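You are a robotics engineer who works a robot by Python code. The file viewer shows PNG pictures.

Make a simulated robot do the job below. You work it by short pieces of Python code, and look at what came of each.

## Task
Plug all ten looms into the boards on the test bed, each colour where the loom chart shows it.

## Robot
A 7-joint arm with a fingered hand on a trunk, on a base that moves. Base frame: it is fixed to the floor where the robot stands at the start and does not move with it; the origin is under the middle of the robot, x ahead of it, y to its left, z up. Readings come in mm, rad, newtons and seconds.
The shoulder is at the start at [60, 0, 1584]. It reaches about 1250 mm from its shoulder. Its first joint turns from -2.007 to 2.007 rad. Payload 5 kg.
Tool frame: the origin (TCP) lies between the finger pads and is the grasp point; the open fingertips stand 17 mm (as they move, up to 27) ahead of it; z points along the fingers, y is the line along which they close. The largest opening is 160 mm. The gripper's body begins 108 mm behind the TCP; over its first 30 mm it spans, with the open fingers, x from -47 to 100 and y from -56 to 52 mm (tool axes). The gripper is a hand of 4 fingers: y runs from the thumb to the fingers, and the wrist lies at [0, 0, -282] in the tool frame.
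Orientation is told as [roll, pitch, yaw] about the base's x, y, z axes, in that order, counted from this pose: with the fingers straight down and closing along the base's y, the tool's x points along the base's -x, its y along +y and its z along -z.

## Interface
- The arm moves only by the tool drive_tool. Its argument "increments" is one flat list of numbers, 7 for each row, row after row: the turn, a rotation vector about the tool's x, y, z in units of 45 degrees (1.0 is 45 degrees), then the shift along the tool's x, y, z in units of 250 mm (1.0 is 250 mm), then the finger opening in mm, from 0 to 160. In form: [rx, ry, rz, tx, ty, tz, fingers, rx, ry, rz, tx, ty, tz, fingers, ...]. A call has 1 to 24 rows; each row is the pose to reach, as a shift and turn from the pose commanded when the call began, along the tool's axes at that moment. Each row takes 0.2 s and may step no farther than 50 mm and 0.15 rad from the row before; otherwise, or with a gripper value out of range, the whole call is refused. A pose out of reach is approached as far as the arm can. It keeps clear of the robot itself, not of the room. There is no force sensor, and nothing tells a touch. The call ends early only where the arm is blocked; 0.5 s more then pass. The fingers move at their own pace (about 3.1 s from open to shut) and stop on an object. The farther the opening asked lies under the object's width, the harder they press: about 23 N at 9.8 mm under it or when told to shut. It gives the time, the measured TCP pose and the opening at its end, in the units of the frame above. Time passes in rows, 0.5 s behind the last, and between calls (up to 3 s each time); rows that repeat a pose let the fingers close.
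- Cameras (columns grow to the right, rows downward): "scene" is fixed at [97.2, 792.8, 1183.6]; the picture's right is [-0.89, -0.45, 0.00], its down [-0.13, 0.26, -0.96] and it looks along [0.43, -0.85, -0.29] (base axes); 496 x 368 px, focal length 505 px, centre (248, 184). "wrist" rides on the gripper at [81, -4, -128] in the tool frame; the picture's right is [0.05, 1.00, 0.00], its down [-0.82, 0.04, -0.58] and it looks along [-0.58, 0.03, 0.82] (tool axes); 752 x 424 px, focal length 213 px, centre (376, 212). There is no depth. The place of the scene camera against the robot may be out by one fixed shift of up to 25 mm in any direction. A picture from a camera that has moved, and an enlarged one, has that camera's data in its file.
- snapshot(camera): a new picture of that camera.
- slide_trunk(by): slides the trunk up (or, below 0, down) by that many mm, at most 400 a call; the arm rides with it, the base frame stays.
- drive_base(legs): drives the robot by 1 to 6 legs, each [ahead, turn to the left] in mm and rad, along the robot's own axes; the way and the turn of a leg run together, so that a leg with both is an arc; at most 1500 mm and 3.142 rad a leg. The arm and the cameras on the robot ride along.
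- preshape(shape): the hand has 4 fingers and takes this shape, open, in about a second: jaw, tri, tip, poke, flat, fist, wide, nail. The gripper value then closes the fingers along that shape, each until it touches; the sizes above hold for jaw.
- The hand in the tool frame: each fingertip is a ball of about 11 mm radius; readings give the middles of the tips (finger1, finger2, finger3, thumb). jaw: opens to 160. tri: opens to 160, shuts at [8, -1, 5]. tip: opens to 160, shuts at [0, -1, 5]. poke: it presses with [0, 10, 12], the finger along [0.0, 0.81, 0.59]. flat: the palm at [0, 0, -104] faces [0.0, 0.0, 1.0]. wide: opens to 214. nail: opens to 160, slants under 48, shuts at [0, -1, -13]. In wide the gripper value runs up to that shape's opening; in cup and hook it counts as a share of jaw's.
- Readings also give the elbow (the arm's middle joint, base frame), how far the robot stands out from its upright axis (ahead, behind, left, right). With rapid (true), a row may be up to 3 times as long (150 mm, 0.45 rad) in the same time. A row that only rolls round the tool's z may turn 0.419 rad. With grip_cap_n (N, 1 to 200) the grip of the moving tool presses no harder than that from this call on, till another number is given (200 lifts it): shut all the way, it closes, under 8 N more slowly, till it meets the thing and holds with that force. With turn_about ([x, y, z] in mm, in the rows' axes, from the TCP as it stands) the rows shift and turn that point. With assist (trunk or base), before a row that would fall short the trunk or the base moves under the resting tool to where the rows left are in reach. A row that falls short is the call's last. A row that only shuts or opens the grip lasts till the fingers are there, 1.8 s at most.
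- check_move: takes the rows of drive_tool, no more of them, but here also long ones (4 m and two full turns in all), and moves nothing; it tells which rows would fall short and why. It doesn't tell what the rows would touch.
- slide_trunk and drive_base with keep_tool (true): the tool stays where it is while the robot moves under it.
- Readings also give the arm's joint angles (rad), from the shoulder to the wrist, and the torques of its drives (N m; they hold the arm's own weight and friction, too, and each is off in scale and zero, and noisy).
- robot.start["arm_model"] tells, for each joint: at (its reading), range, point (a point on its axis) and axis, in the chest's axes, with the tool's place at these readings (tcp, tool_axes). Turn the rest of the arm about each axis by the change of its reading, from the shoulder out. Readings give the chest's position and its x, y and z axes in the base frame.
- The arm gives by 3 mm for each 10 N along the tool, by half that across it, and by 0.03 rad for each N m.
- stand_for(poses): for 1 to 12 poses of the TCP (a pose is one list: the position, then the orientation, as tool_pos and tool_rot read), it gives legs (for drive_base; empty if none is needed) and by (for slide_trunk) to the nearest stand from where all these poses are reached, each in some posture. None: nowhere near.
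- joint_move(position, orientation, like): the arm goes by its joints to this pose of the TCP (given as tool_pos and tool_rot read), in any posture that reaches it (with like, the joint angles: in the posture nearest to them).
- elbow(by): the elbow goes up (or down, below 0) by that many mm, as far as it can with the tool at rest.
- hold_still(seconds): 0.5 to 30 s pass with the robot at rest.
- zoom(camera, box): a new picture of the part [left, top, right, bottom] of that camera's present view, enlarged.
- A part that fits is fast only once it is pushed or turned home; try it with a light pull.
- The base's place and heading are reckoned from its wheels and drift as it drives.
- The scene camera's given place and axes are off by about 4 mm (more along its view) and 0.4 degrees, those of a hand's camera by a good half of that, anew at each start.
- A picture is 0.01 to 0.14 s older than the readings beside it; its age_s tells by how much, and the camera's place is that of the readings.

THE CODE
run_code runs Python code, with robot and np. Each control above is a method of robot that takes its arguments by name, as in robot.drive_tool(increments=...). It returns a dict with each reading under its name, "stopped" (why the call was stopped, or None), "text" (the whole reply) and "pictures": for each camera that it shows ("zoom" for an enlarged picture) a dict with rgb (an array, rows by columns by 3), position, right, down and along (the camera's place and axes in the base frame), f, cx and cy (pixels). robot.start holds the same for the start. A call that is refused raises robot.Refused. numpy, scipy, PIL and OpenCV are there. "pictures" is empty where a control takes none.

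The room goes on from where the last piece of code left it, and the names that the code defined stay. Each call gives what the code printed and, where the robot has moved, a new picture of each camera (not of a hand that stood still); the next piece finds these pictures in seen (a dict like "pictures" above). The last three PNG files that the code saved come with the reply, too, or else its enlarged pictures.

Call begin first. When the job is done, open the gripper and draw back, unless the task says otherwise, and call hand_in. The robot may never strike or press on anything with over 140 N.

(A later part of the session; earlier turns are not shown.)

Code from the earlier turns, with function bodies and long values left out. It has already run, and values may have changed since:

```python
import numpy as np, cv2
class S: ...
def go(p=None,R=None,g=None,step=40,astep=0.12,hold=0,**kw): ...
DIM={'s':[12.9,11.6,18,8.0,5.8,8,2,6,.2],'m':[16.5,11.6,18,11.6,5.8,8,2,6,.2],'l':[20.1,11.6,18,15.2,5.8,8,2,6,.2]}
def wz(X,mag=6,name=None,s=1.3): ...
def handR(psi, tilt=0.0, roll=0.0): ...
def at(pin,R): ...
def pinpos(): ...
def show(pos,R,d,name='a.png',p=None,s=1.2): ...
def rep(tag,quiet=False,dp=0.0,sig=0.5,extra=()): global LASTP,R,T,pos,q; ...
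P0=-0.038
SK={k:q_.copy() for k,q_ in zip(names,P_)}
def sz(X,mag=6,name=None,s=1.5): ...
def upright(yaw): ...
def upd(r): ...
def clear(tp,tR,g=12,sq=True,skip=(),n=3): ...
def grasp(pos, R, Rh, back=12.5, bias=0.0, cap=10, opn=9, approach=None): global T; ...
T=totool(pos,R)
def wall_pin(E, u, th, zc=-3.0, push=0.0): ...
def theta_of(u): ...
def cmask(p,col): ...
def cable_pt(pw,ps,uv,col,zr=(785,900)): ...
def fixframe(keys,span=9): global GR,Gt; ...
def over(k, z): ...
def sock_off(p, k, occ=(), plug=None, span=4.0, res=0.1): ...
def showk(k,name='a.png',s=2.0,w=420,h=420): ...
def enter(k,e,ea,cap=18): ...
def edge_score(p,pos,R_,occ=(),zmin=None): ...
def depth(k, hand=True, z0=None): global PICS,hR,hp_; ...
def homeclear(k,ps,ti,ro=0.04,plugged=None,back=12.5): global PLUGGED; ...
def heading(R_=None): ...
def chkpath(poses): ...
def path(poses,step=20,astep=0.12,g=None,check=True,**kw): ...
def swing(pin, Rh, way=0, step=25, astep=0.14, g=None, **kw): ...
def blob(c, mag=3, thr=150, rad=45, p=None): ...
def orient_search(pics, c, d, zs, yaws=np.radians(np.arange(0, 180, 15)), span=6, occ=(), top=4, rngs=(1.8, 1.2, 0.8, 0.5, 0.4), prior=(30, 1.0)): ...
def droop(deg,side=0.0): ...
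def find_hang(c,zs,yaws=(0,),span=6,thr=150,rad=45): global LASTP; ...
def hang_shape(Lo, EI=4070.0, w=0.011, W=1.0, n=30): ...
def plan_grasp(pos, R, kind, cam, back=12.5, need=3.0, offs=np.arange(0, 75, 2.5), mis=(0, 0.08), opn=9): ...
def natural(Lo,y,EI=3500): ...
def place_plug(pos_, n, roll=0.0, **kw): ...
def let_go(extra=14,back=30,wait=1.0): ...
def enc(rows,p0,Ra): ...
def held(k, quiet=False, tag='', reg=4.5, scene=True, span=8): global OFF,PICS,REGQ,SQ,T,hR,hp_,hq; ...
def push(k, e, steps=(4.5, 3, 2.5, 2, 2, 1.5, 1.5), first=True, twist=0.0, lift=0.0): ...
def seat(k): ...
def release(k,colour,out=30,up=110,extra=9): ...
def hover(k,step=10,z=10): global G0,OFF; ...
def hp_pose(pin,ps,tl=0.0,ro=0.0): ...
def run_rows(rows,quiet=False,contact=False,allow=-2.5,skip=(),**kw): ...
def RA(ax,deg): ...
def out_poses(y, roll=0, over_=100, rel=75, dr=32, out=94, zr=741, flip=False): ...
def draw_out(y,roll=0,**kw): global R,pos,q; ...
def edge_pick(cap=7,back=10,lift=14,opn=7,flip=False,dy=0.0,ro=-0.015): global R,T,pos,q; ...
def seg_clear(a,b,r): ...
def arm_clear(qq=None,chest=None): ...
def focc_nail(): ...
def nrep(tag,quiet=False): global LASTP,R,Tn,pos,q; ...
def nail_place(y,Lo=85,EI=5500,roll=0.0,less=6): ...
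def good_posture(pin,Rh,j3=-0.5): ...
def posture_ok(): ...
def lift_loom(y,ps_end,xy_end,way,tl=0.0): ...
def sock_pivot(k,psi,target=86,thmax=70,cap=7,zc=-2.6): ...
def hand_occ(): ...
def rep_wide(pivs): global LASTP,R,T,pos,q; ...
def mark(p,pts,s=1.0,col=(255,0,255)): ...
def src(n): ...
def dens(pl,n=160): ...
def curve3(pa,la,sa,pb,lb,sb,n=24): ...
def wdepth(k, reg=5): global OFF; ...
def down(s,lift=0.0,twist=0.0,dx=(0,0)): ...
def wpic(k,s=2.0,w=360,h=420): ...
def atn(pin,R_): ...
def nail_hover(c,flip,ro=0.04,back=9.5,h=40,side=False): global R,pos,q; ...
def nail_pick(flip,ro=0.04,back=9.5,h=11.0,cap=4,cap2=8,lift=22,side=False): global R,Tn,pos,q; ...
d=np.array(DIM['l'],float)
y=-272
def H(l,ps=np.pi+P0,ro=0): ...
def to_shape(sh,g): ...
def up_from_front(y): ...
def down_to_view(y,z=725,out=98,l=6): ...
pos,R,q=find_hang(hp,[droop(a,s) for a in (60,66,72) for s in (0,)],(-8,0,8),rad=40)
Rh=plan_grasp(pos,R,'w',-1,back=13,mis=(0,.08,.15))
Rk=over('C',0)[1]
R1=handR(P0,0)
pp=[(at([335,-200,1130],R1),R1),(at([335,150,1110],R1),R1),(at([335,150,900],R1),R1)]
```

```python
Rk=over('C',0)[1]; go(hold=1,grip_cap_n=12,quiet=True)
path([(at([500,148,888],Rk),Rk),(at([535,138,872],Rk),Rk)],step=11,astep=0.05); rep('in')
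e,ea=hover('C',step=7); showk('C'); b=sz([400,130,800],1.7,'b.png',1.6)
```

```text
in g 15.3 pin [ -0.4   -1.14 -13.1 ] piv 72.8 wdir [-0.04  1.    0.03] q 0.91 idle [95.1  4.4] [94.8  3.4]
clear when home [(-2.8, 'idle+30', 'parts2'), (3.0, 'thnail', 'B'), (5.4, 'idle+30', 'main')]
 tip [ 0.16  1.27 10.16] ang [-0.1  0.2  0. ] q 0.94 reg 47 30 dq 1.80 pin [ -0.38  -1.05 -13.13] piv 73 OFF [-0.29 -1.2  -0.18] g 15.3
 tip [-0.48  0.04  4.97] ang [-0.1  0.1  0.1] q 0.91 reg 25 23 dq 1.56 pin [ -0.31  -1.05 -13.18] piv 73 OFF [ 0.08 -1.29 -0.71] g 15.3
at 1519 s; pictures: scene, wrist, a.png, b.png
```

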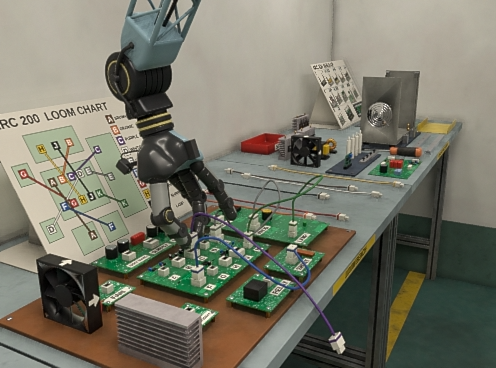

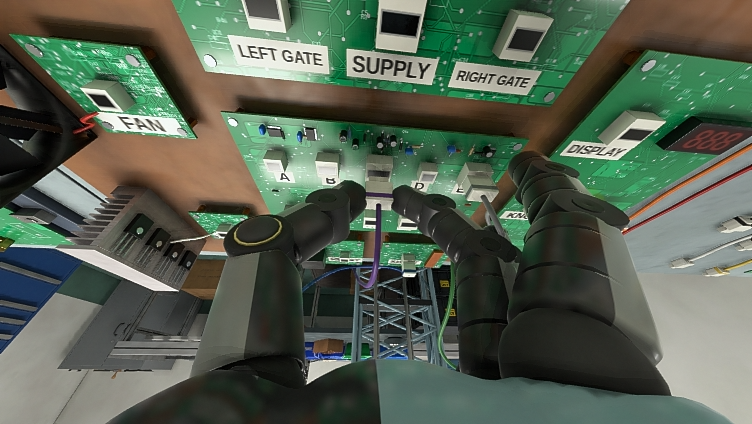

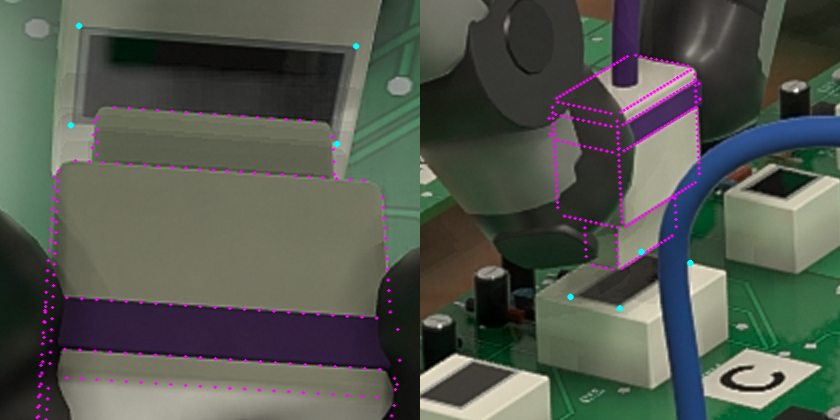

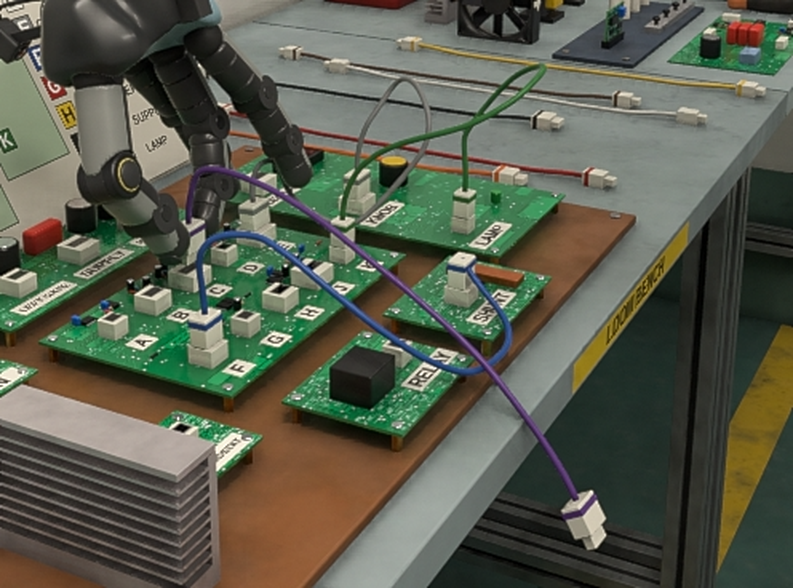

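```python
e,ea=enter('C',e,ea,cap=16); z=push('C',e,lift=0.07); showk('C')
```

```text
tip [-1.04  0.48  0.93] ang [0.5 0.1 0. ] q 0.89 reg 27 15 dq 1.18 pin [ -0.43  -1.13 -13.01] piv 73 OFF [ 1.16 -1.69  0.02] g 15.2
 tip [0.21 0.28 1.23] ang [ 0.3  0.  -0.1] q 0.87 reg 28 12 dq 1.22 pin [ -0.44  -1.14 -12.99] piv 73 OFF [ 0.66 -1.81  0.31] g 15.2
push 4.5 tip -1.2 c 1.55 give [-1.1   1.74  0.38] g 15.3
push 7.5 tip -3.0 c 1.41 give [0.42 2.57 1.9 ] g 15.4
push 10.0 tip -3.8 c 1.41 give [1.23 3.26 3.9 ] g 15.7
push 12.0 tip -6.5 c 1.72 give [0.22 0.97 4.1 ] g 15.6
push 14.0 tip -8.2 c 1.89 give [-0.57  1.77  4.  ] g 15.6
at 1524 s; pictures: scene, wrist, a.png
```

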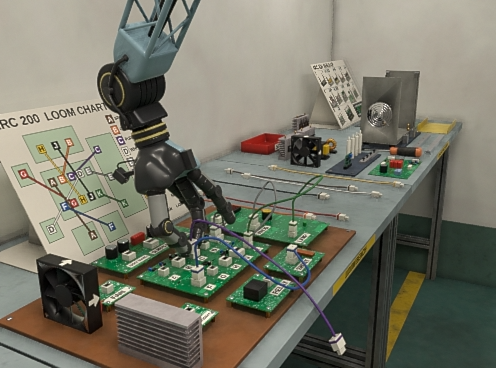

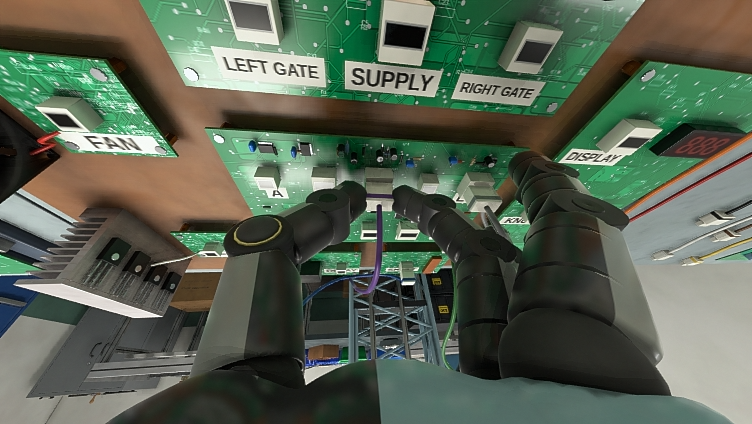

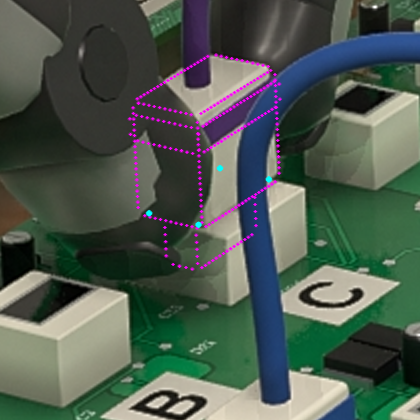

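```python
z=seat('C'); showk('C')
if z<-7.2: release('C','purple',out=15,up=130)
b=sz([430,100,820],1.7,'b.png',1.8)
```

```text
seated -8.25 1.84 give 4.7
pull -8.75 1.71 give [-0.4   0.21 -1.3 ] g 15.5
home? C (np.float64(-8.75), np.float64(2.08))
at 1532 s; pictures: scene, wrist, a.png, b.png
```

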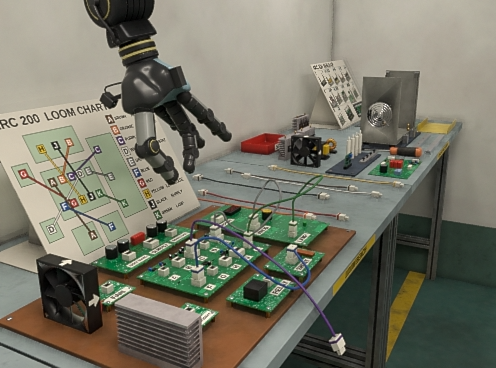

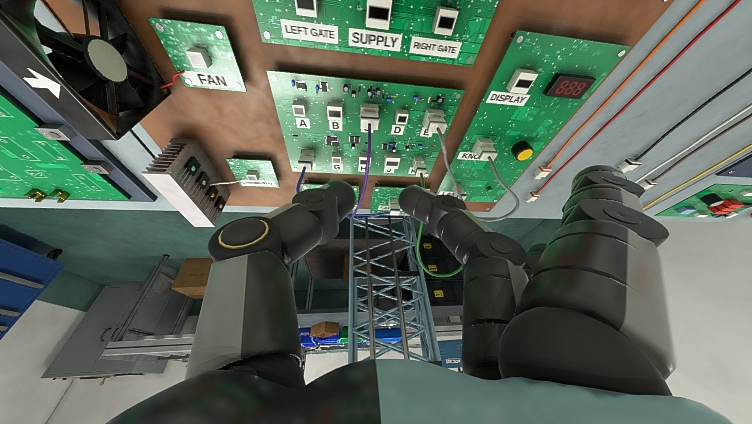

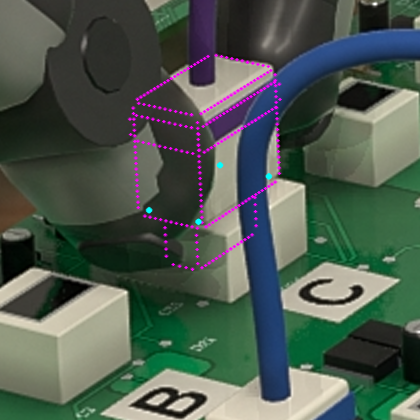

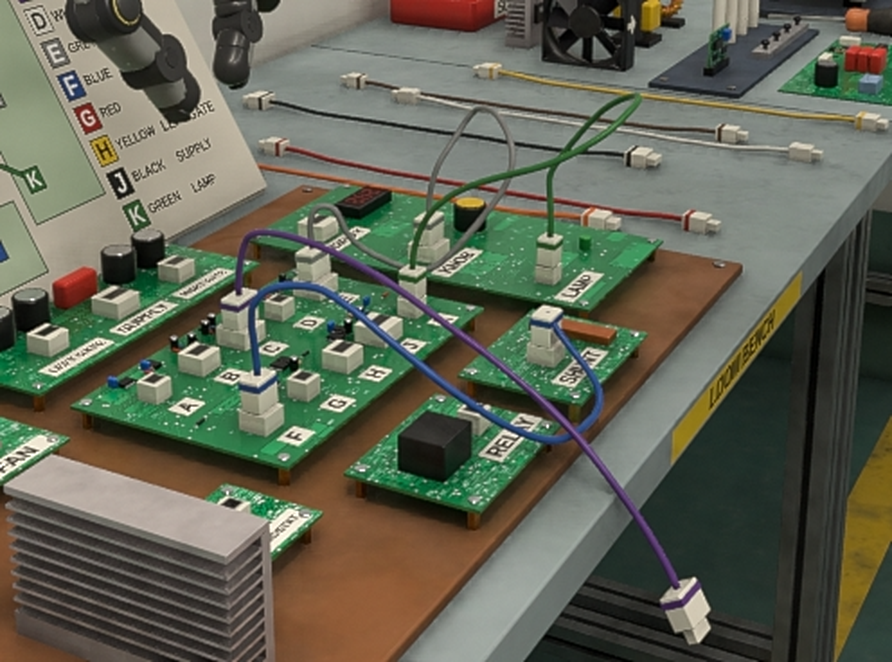

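```python
code='''
def to_front(y,l=12):
    p=pinpos(); go(at([p[0]-20,p[1],max(p[2],1040)],S.cR),S.cR,step=25,quiet=True)
    if not good_posture([420,y,1060],H(l)):
        swing([420,y,1060],H(l)); good_posture([420,y,1060],H(l))
'''
open('/workdir/runs/start0/h27.py','a').write(code); exec(code)
y=150; to_front(y); down_to_view(y,z=765,out=92,l=10)
pos,R,q=find_hang([262,y,735],[droop(a,s) for a in (45,55,65) for s in (-0.1,0,0.1)],(-15,0,15),rad=50); show(pos,R,d)
Rh=plan_grasp(pos,R,'w',-1,back=13,mis=(0,.08,.15))
for tl in (15,20,25,30): print(tl,[homeclear('DISPLAY',0,-np.radians(tl),ro,None,13) for ro in (0,0.08)])
```

```text
want [-0.74  0.66 -0.5   2.23 -2.08 -0.25  0.93]
joint move None [0.55 0.56 0.29] [-0.763, 0.654, -0.492, 2.225, -2.1, -0.246, 0.956]
resync [0.55 0.56 0.29] [-2.   -0.43  0.49]
[0.01, 1.388, 0.412, 2.327, -2.574, 0.822, 1.164]
hang [268.42 159.9  722.12] nose [-0.5   0.08 -0.86] droop 60 width [0.13 0.99 0.01] q 0.84 from edge 42
plan: off 67.5 mis -0.15 (3.5, 'idle-30', 'bench') heading 180 z [ 0.61  0.07 -0.79]
15 [(5.3, 'idle+30', 'lampb'), (7.9, 'thnail', 'lampb')]
20 [(2.8, 'idle+30', 'lampb'), (7.8, 'thnail', 'lampb')]
25 [(0.4, 'idle+30', 'lampb'), (7.7, 'thnail', 'lampb')]
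30 [(-2.0, 'idle+30', 'lampb'), (5.7, 'idle+30', 'lampb')]
at 1544 s; pictures: scene, wrist, a.png
```

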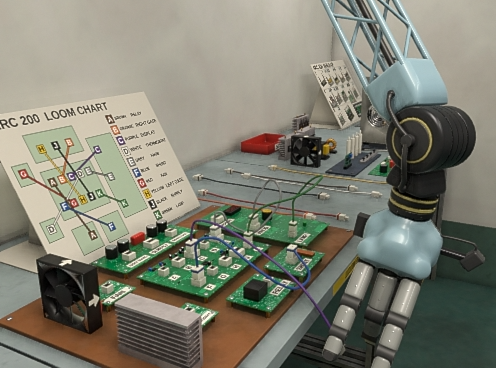

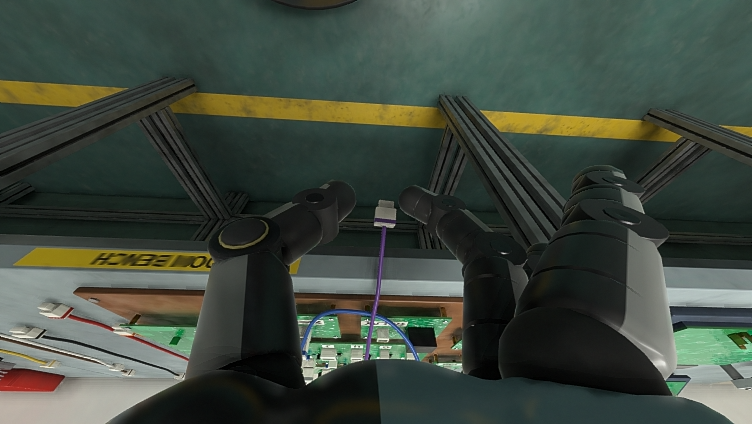

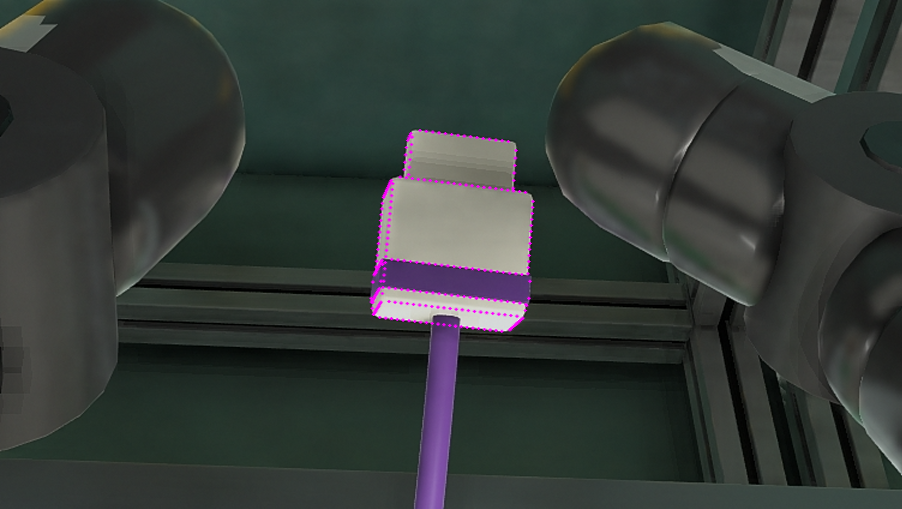

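```python
Rh=plan_grasp(pos,R,'w',-1,back=11,mis=(.3,.4),need=3,opn=10)
for Lo in (55,60,65,70,75): print(Lo,natural(Lo,160,5500))
print(chkpath([(at(pos-11*R[:,2],Rh),Rh),(at(pos-11*R[:,2]+[-8,-70,-10],Rh),Rh)]))
```

```text
plan: off 25.0 mis -0.3 (3.7, 'idle-30', 'bench') heading 187 z [-0.09  0.15 -0.98]
55 (array([249.46, 160.53, 741.33]), array([-0.77,  0.03, -0.64]), np.float64(39.44030659197884))
60 (array([248.05, 160.5 , 734.85]), array([-0.72,  0.03, -0.69]), np.float64(43.53263129142492))
65 (array([247.08, 160.46, 728.28]), array([-0.68,  0.03, -0.74]), np.float64(47.42253737587052))
70 (array([246.48, 160.43, 721.67]), array([-0.63,  0.02, -0.78]), np.float64(51.08528013409575))
75 (array([246.21, 160.4 , 715.08]), array([-0.58,  0.02, -0.81]), np.float64(54.50891885019833))
every row is in reach
fingertips at the last pose, as now bent (base frame): [[216.0, 206.0, 766.0], [257.0, 117.0, 727.0], [275.0, 215.0, 762.0], [265.0, 64.0, 720.0]]
at 1544 s; pictures: scene, wrist
```

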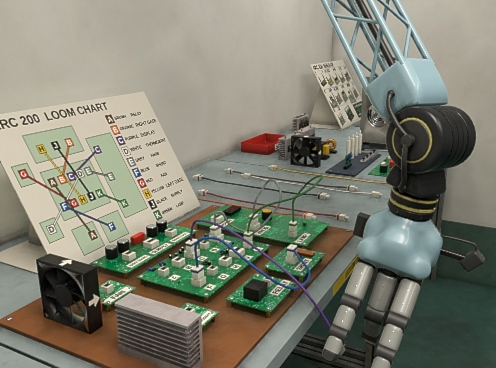

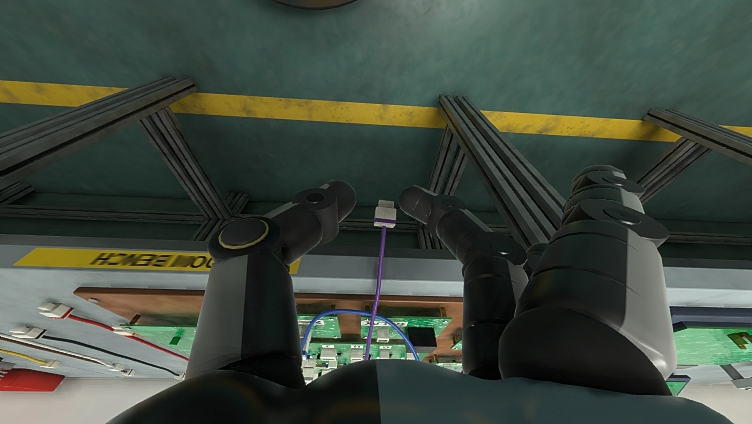

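```python
grasp(pos,R,Rh,back=12.5,cap=3,opn=10); rep('cap3',sig=2.0); show(pos,R,d); print(S.r['joint angles'])
```

```text
clear [(3.9, 'th', 'bench'), (30.6, 'th', 'bed')] [(3.3, 'idle-30', 'bench'), (27.2, 'idle-30', 'bed')]
plug [267.91 160.84 721.4 ] nose [-0.51  0.08 -0.86] width [0.12 0.99 0.03] q 0.89
around [  0.26   1.35 -12.98] 0.86
around [ -0.58  -1.32 -12.24] 0.87
closed g 15.7 pin [  0.04  -0.25 -13.06] piv 65.2 wdir [-0.19  0.98  0.08] q 0.81 idle [113.4  -4.8] [111.2  -3.8]
cap3 g 15.7 pin [  0.03  -0.26 -13.05] piv 65.3 wdir [-0.19  0.98  0.08] q 0.82 idle [113.4  -4.8] [111.2  -3.8]
[0.028, 1.333, 0.305, 2.08, -2.454, 0.222, 0.796]
at 1550 s; pictures: scene, wrist, a.png
```

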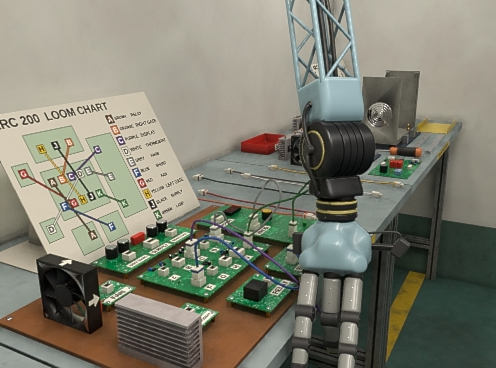

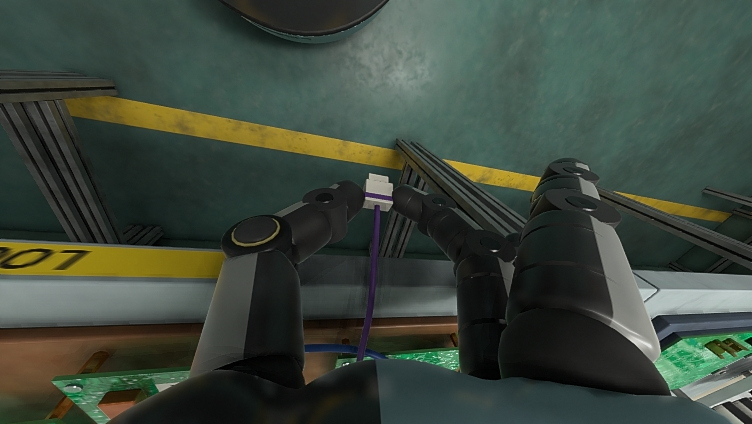

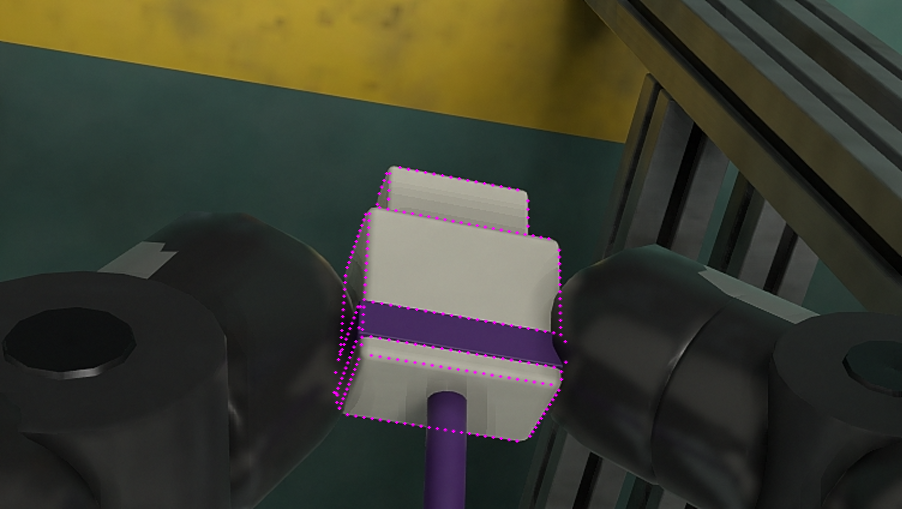

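```python
go(S.cp+[-6,0,3],step=3,quiet=True)
for cap in (7,12,12):
    go(hold=6,grip_cap_n=cap,quiet=True); rep('cap%d'%cap,sig=2.0)
show(pos,R,d)
```

```text
cap7 g 16.0 pin [ -0.09  -0.44 -12.71] piv 64.0 wdir [-0.17  0.98  0.1 ] q 0.80 idle [98.   3.6] [100.8   3.5]
cap12 g 16.1 pin [ -0.3   -0.69 -12.4 ] piv 64.1 wdir [-0.16  0.98  0.11] q 0.78 idle [95.1  3.9] [100.8   3.5]
cap12 g 16.1 pin [ -0.31  -0.71 -12.39] piv 64.1 wdir [-0.16  0.98  0.11] q 0.79 idle [95.1  3.9] [100.8   3.5]
at 1556 s; pictures: scene, wrist, a.png
```

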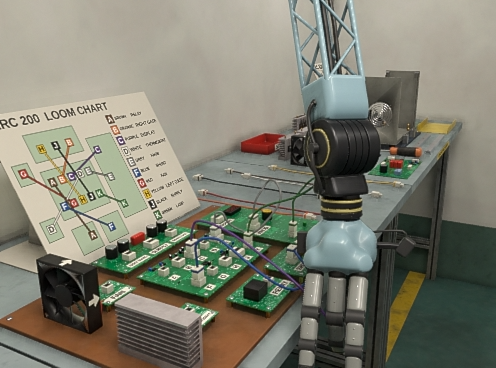

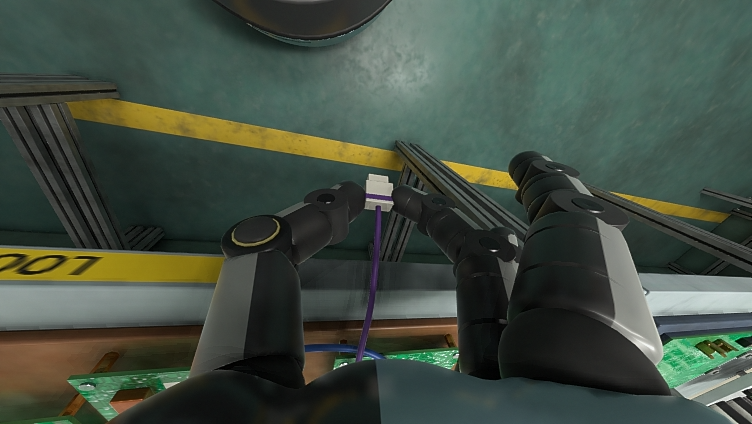

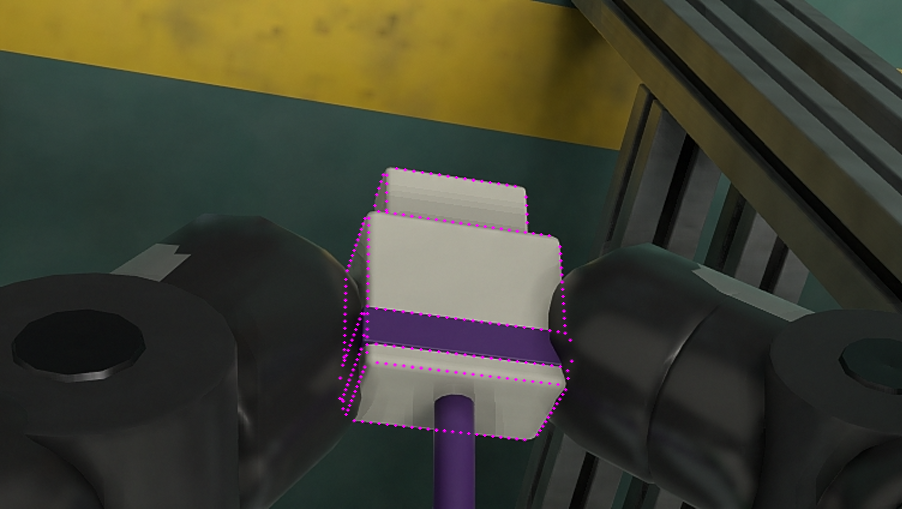

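```python
k='DISPLAY'
def kpose(k,ps,z=0):
    # hand pose over k with the heading nearest to ps
    c=[Rw@T[1].T for Rw in (upright(P0),upright(P0+np.pi))]; Rh=max(c,key=lambda R_:np.cos(heading(R_)-ps)); return SK[k]+[0,0,8+z]-Rh@T[0],Rh
p_,Rk=kpose(k,0,-8); print(Rk[:,2],np.degrees(heading(Rk)),clear(p_,Rk,d[0]-3,True,skip=(k,)))
R1=S.cR.copy(); R2=H(0)
pp=[(at([262,157,790],R1),R1),(at([300,150,865],R2),R2),(at([410,120,990],R2),R2)]
path(pp,step=13,astep=0.06); rep('up'); print(S.r['joint angles'],S.r["joints allow a turn about the tool's z of"])
a=sz([450,100,900],1.7,'a.png',1.6)
```

```text
[-0.43 -0.1  -0.9 ] 8.878401405281844 [(2.6, 'idle+30', 'lampb'), (13.4, 'f2', 'disp'), (14.9, 'idle+30', 'bed')]
up g 16.1 pin [ -0.32  -0.53 -12.39] piv 64.3 wdir [-0.15  0.98  0.1 ] q 0.74 idle [95.7  4.8] [100.8   3.5]
[-0.616, 0.81, -0.431, 2.107, -2.279, -0.417, 1.066] [2.269, -4.538]
at 1562 s; pictures: scene, wrist, a.png
```

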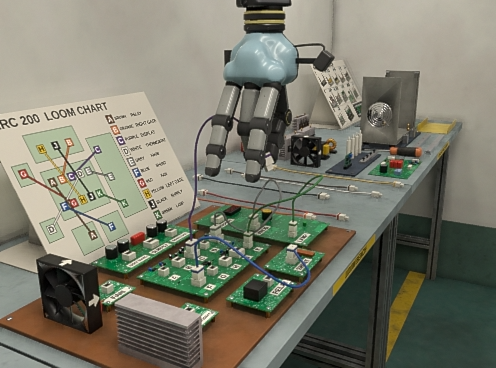

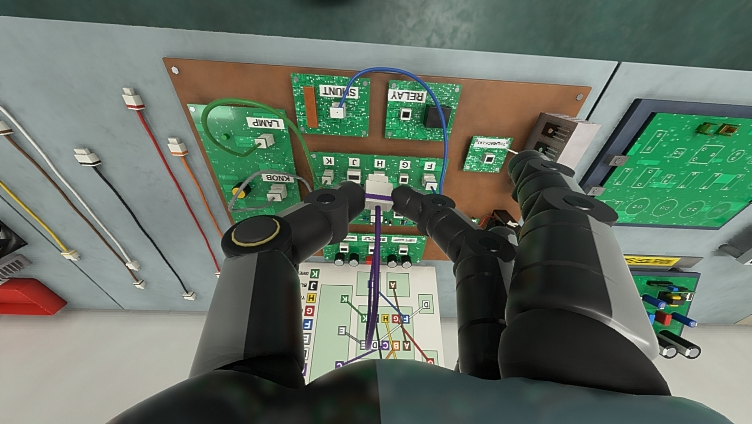

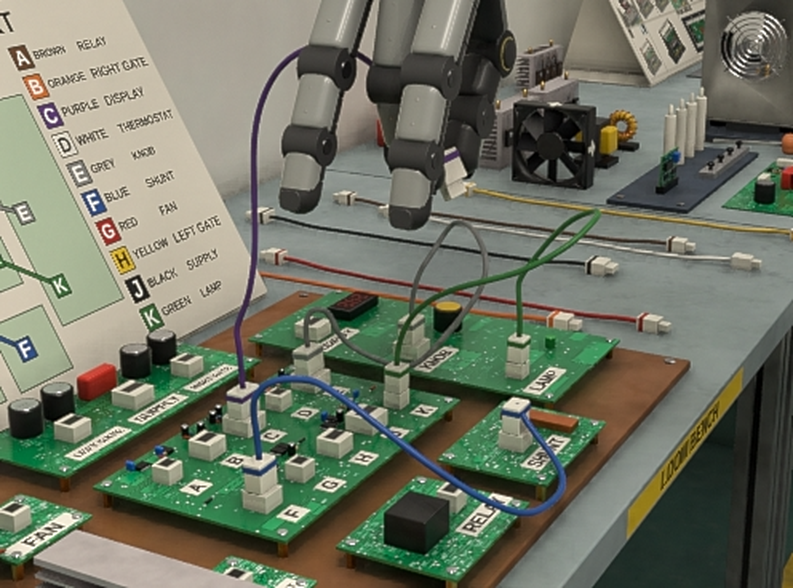

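```python
swing([530,15,985],H(8,1.5*np.pi),way=1,step=14,astep=0.1)
swing([600,-43,915],Rk,way=1,step=12,astep=0.1); rep('there'); print(S.r['joint angles'])
b=sz([560,20,900],2,'b.png',1.6)
e,ea=hover(k,step=9); showk(k)
```

```text
there g 16.1 pin [ -0.42  -0.61 -12.39] piv 63.6 wdir [-0.14  0.99  0.1 ] q 0.94 idle [95.7  4.8] [100.8   3.5]
[-0.356, 1.417, -0.716, 1.086, -2.505, -1.321, -2.068]
clear when home [(2.0, 'idle+30', 'lampb'), (13.2, 'f2', 'disp'), (14.5, 'idle+30', 'bed')]
 tip [0.05 0.85 9.39] ang [-0.  -0.1  0.2] q 0.88 reg 22 11 dq 1.66 pin [ -0.25  -0.6  -12.51] piv 64 OFF [-0.22 -0.84  0.49] g 16.1
 tip [0.32 0.27 3.75] ang [ 0.   0.1 -0.1] q 0.86 reg 23 12 dq 1.64 pin [ -0.25  -0.61 -12.5 ] piv 64 OFF [-0.58 -1.09  1.24] g 16.1
at 1573 s; pictures: scene, wrist, b.png, a.png
```

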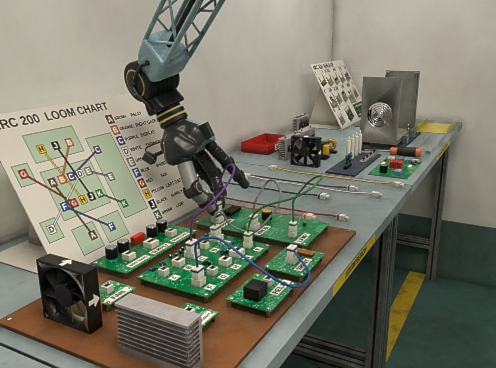

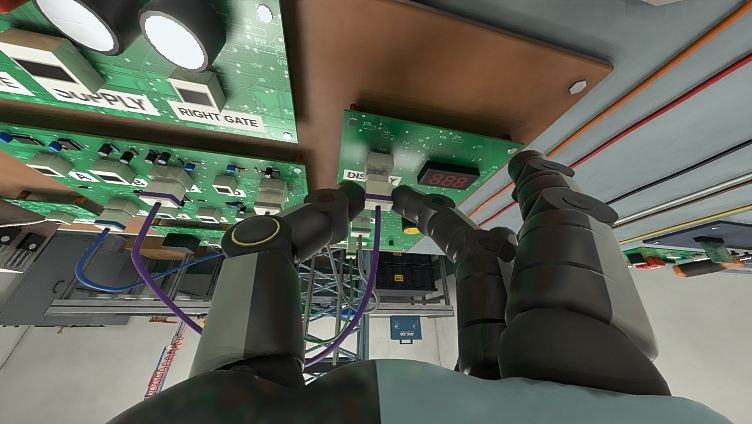

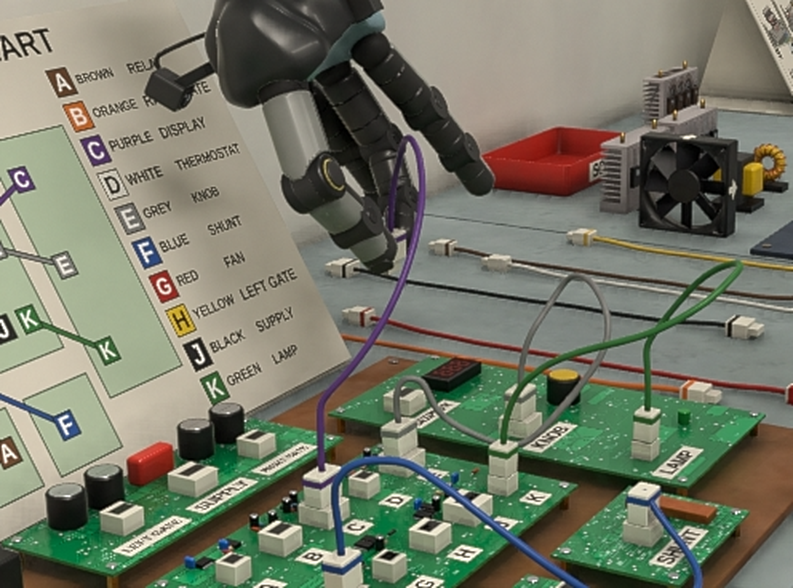

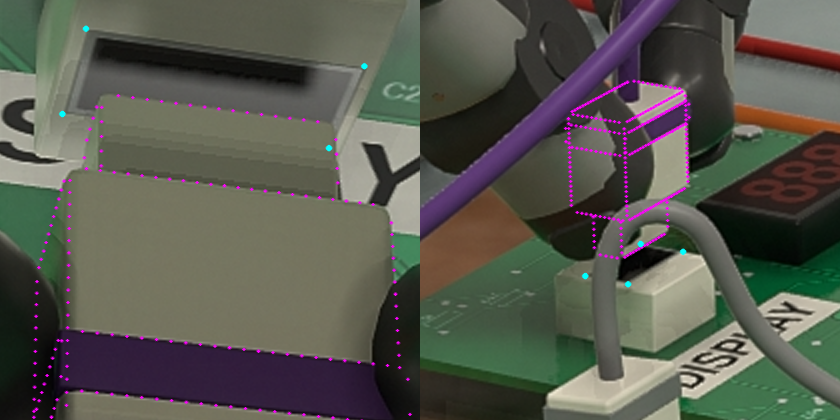

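```python
e,ea=enter(k,e,ea,cap=15); z=push(k,e,lift=0.03); showk(k)
if z<-7.5:
    z=seat(k); showk(k,'b.png')
```

```text
tip [0.17 0.32 1.23] ang [-0.7 -0.3  0.7] q 0.91 reg 22 11 dq 1.58 pin [ -0.21  -0.28 -12.58] piv 63 OFF [-0.68 -1.33  1.45] g 15.8
push 4.5 tip -2.0 c 1.4 give [-0.15  0.74  1.23] g 15.8
push 7.5 tip -3.0 c 1.41 give [0.58 0.89 1.34] g 15.8
push 10.0 tip -4.0 c 1.46 give [0.78 0.88 3.74] g 15.9
push 12.0 tip -6.2 c 1.61 give [-0.2   1.29  3.14] g 15.9
push 14.0 tip -7.8 c 1.63 give [0.4  0.48 2.64] g 15.9
seated -8.25 1.69 give 5.8
pull -8.25 1.86 give [ 0.77 -1.08 -0.9 ] g 15.8
at 1580 s; pictures: scene, wrist, a.png, b.png
```

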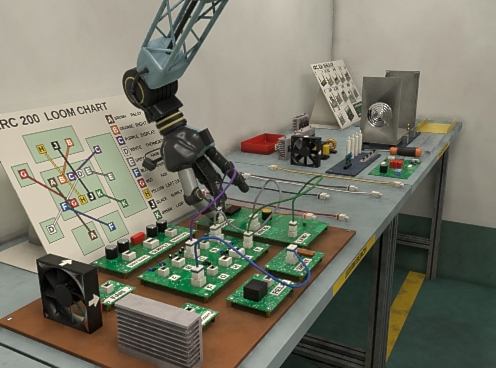

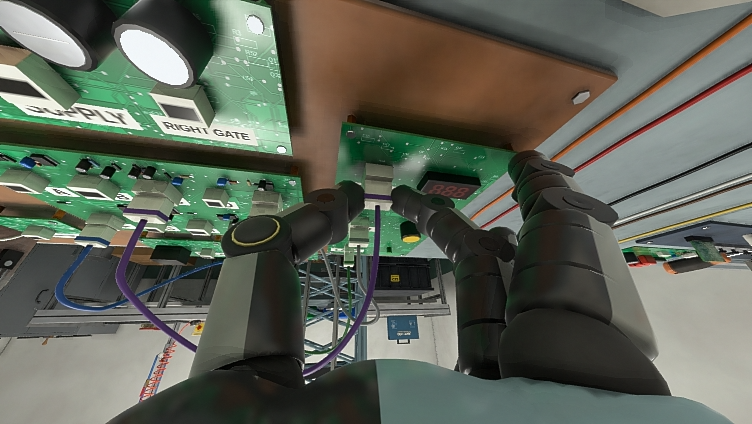

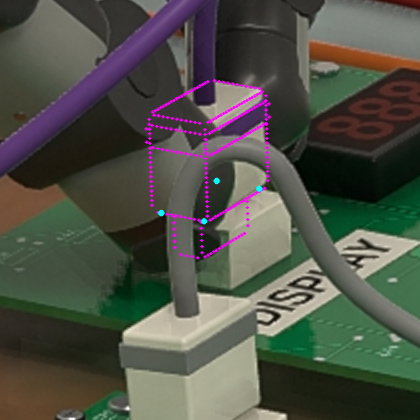

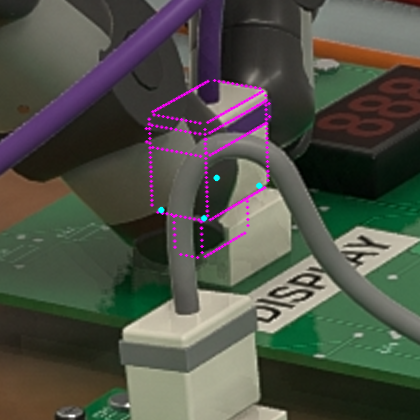

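```python
release(k,'purple',out=30,up=175)
a=sz([540,40,880],2,'a.png',1.8)
```

```text
home? DISPLAY (np.float64(-8.25), np.float64(1.57))
at 1588 s; pictures: scene, wrist, a.png
```

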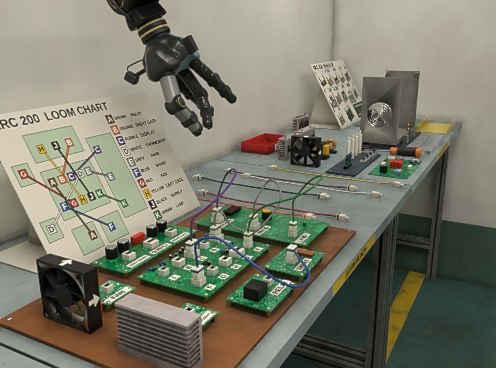

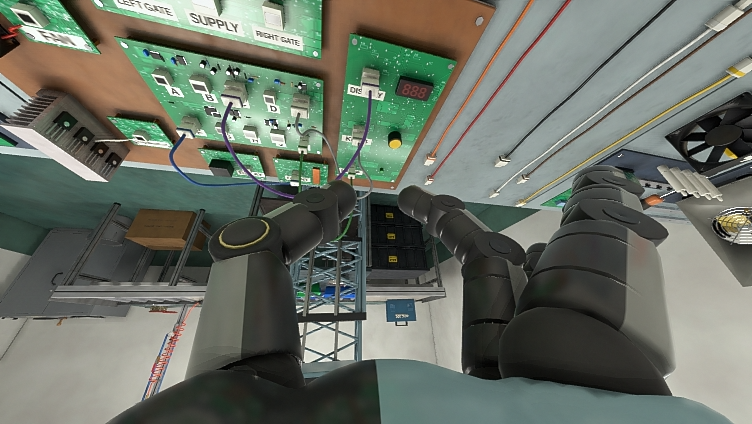

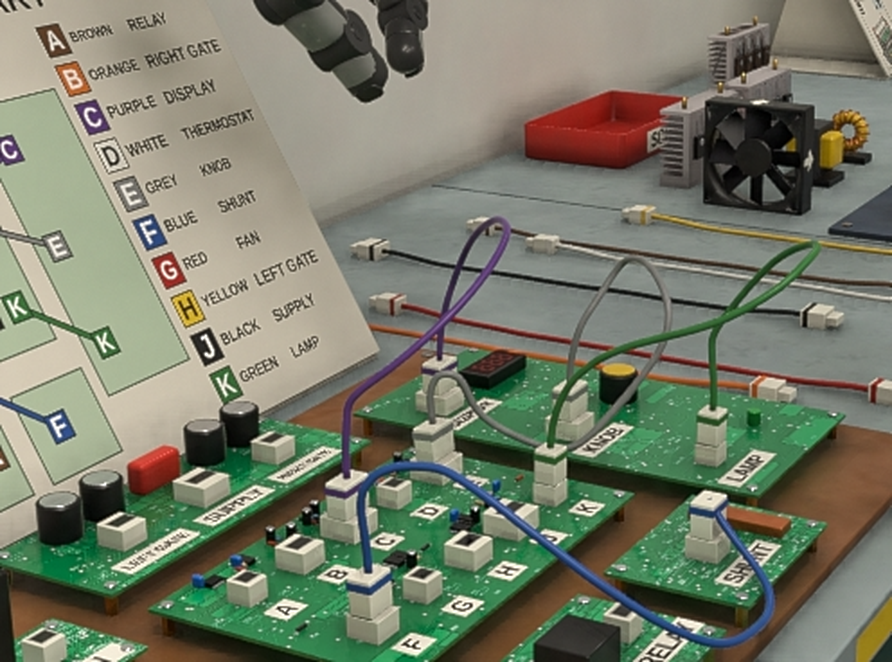

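```python
d=np.array(DIM['s'],float); Rh=handR(P0)
path([(at([560,-120,1040],Rh),Rh),(at([400,-230,980],Rh),Rh)],step=25); print(S.r['joint angles'])
to_shape('nail',d[0]+10)
nail_hover((372,-220),True); show(pos,R,d)
b=wz([440,-220,786],1.6,'b.png',1.3)
```

```text
[-0.148, 0.946, -0.658, 2.033, -2.025, -0.59, -2.885]
flat [ 370.98 -218.51  784.71] heading 172.6 q 0.91
at 1599 s; pictures: scene, wrist, a.png, b.png
```

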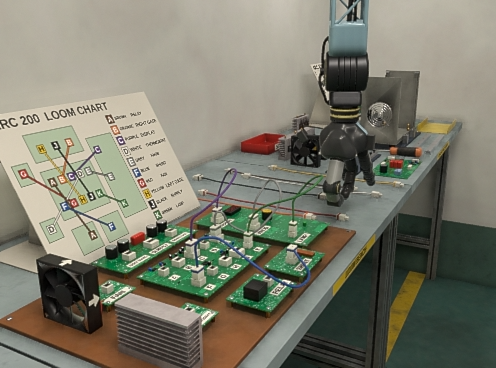

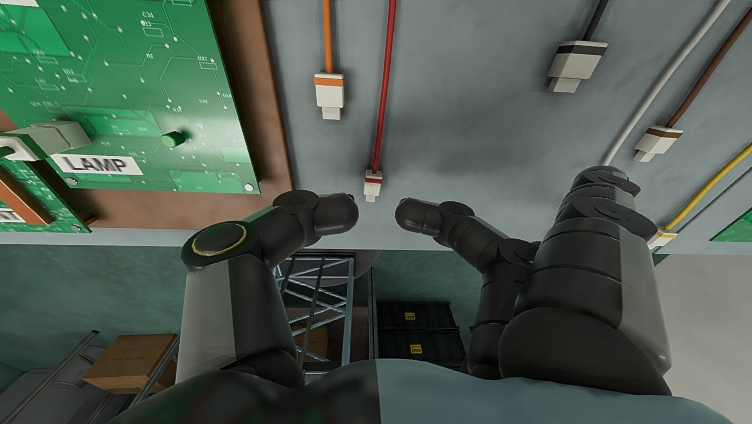

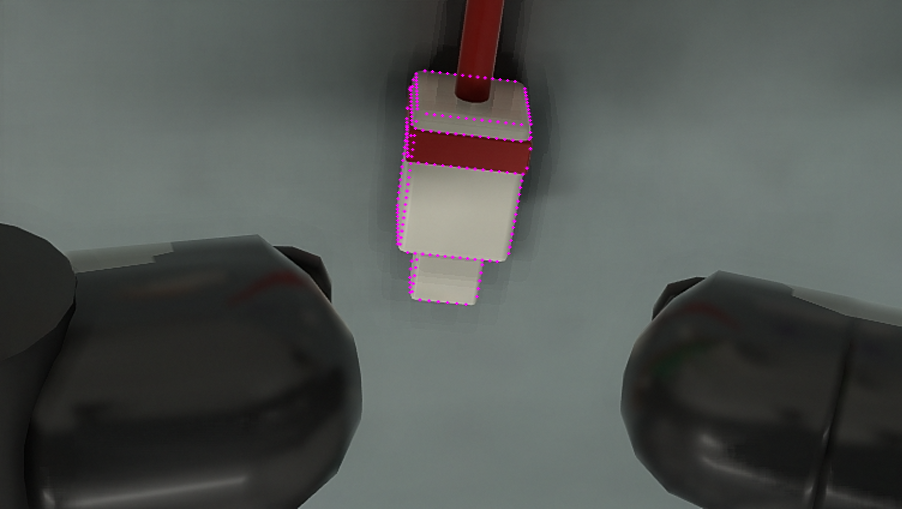

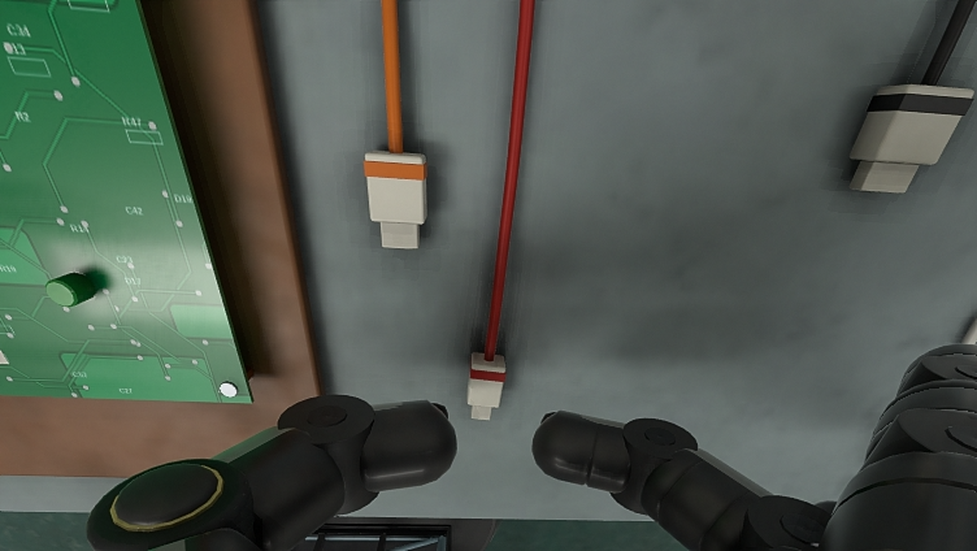

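```python
nail_pick(True,h=12,lift=10,cap2=5); 
Rh=handR(P0+0.08,0,0.04)
path([(atn([372,-264,802],Rh),Rh),(atn([372,-264,793.5],Rh),Rh)],step=6,allow=-30); nrep('down'); print(pos)
go(g=d[0]+12,hold=3,quiet=True,allow=-30); go(S.cp+[0,0,45],step=8,quiet=True,allow=-30)
d=np.array(DIM['m'],float); nail_hover((436,-192),True); show(pos,R,d)
b=wz([440,-220,786],1.6,'b.png',1.3); print(S.r['joint angles'])
```

```text
over [ 372.24 -218.15  785.76] 172.8 q 0.84
  over [ 372.25 -218.92  787.22] 173.4 q 0.91
  down give [-1.32  0.09  0.65]
  shut 8.2 [[30.4, 110.4, -3.3], [0.1, 13.2, -12.1], [-30.1, 112.1, -5.5], [0.2, -18.1, -14.3]] [-1.04 -1.31  1.75]
lifted g 7.6 pin [ 7.51  0.04 -9.9 ] piv -180 q 0.87
down g 7.6 pin [  8.18   0.04 -10.2 ] piv -180 q 0.90
[ 361.78 -264.62  785.37]
flat [ 439.04 -191.18  786.23] heading 177.2 q 0.89
[0.082, 1.157, -0.239, 1.836, -2.271, -0.243, -2.601]
at 1614 s; pictures: scene, wrist, a.png, b.png
```

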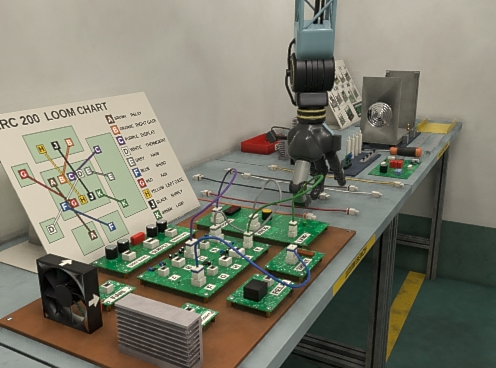

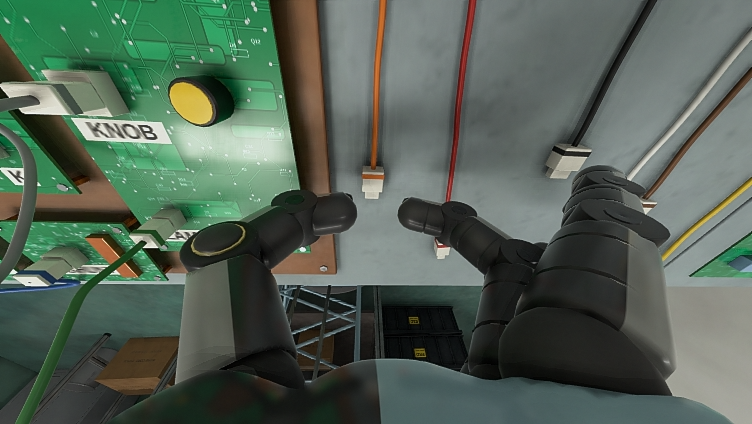

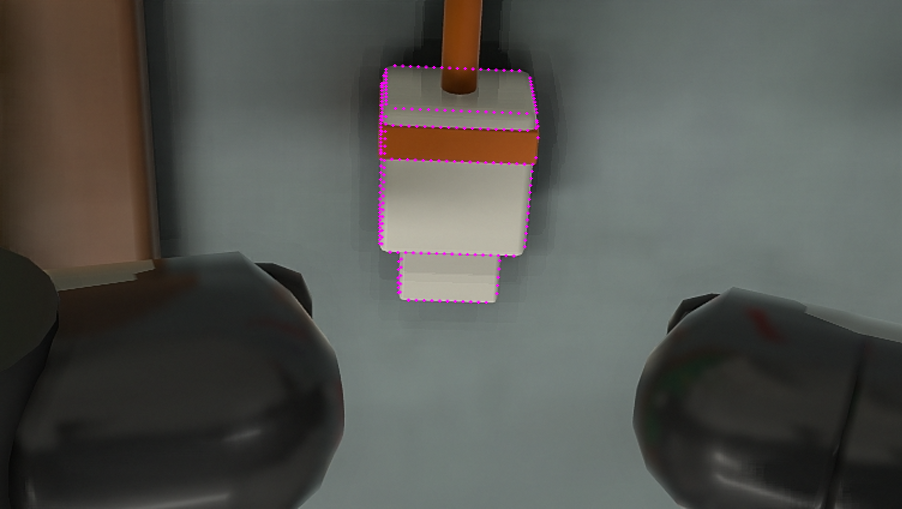

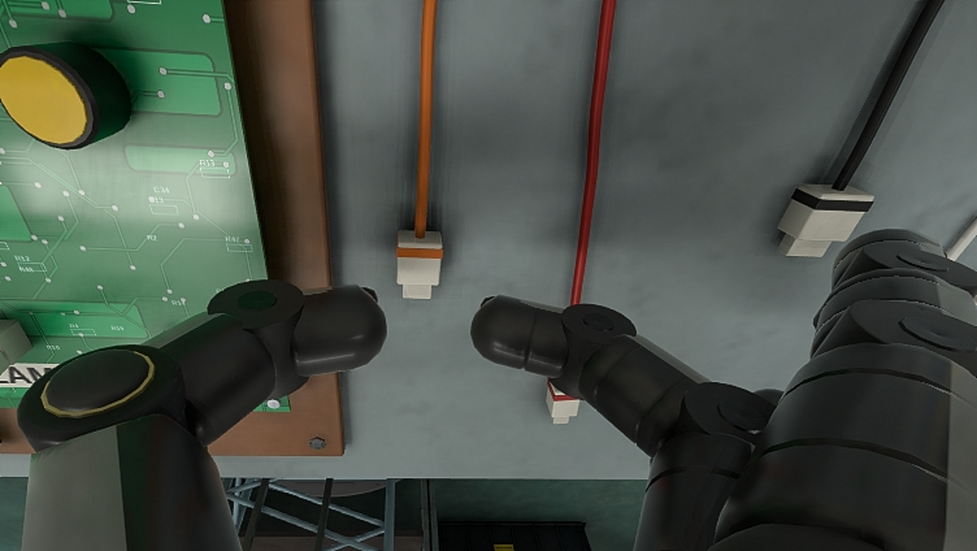

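```python
go(S.cp+[-10,-50,90],step=15,quiet=True,allow=-30); to_shape('tip',d[0]+7)
P_,R_=pos.copy(),R.copy()
edge_pick(cap=5,back=10,lift=8,opn=7,flip=True)
Rh=handR(P0+0.08,0,0.0)
path([(at([412,-216,799],Rh),Rh),(at([412,-216,792.5],Rh),Rh)],step=6,allow=-6); rep('down'); print(pos)
go(g=d[0]+8,hold=3,quiet=True,allow=-6); go(S.cp+[0,0,30],step=8,quiet=True,allow=-6); go(S.cp+[0,-30,90],step=15,quiet=True)
c_=pos[:2].copy(); to_shape('nail',d[0]+10); nail_hover(c_,True); show(pos,R,d)
b=wz([420,-230,786],1.6,'b.png',1.3); print(S.r['joint angles'])
```

```text
hover [ 437.66 -191.05  787.27] 177.3174872486744 0.95
lift g 14.0 pin [ 7.16 -0.22 -9.93] piv -179.7 wdir [-0.   -1.    0.03] q 0.85 idle [99.9  1.9] [101.7   0.7]
down g 14.0 pin [  7.28   0.09 -10.01] piv -180.0 wdir [-0.   -1.    0.02] q 0.91 idle [99.9  1.9] [100.7   2.3]
[ 402.01 -216.63  785.23]
flat [ 404.03 -213.97  786.12] heading -178.6 q 0.94
[0.182, 1.136, -0.185, 1.897, -2.271, -0.169, -2.69]
at 1643 s; pictures: scene, wrist, a.png, b.png
```

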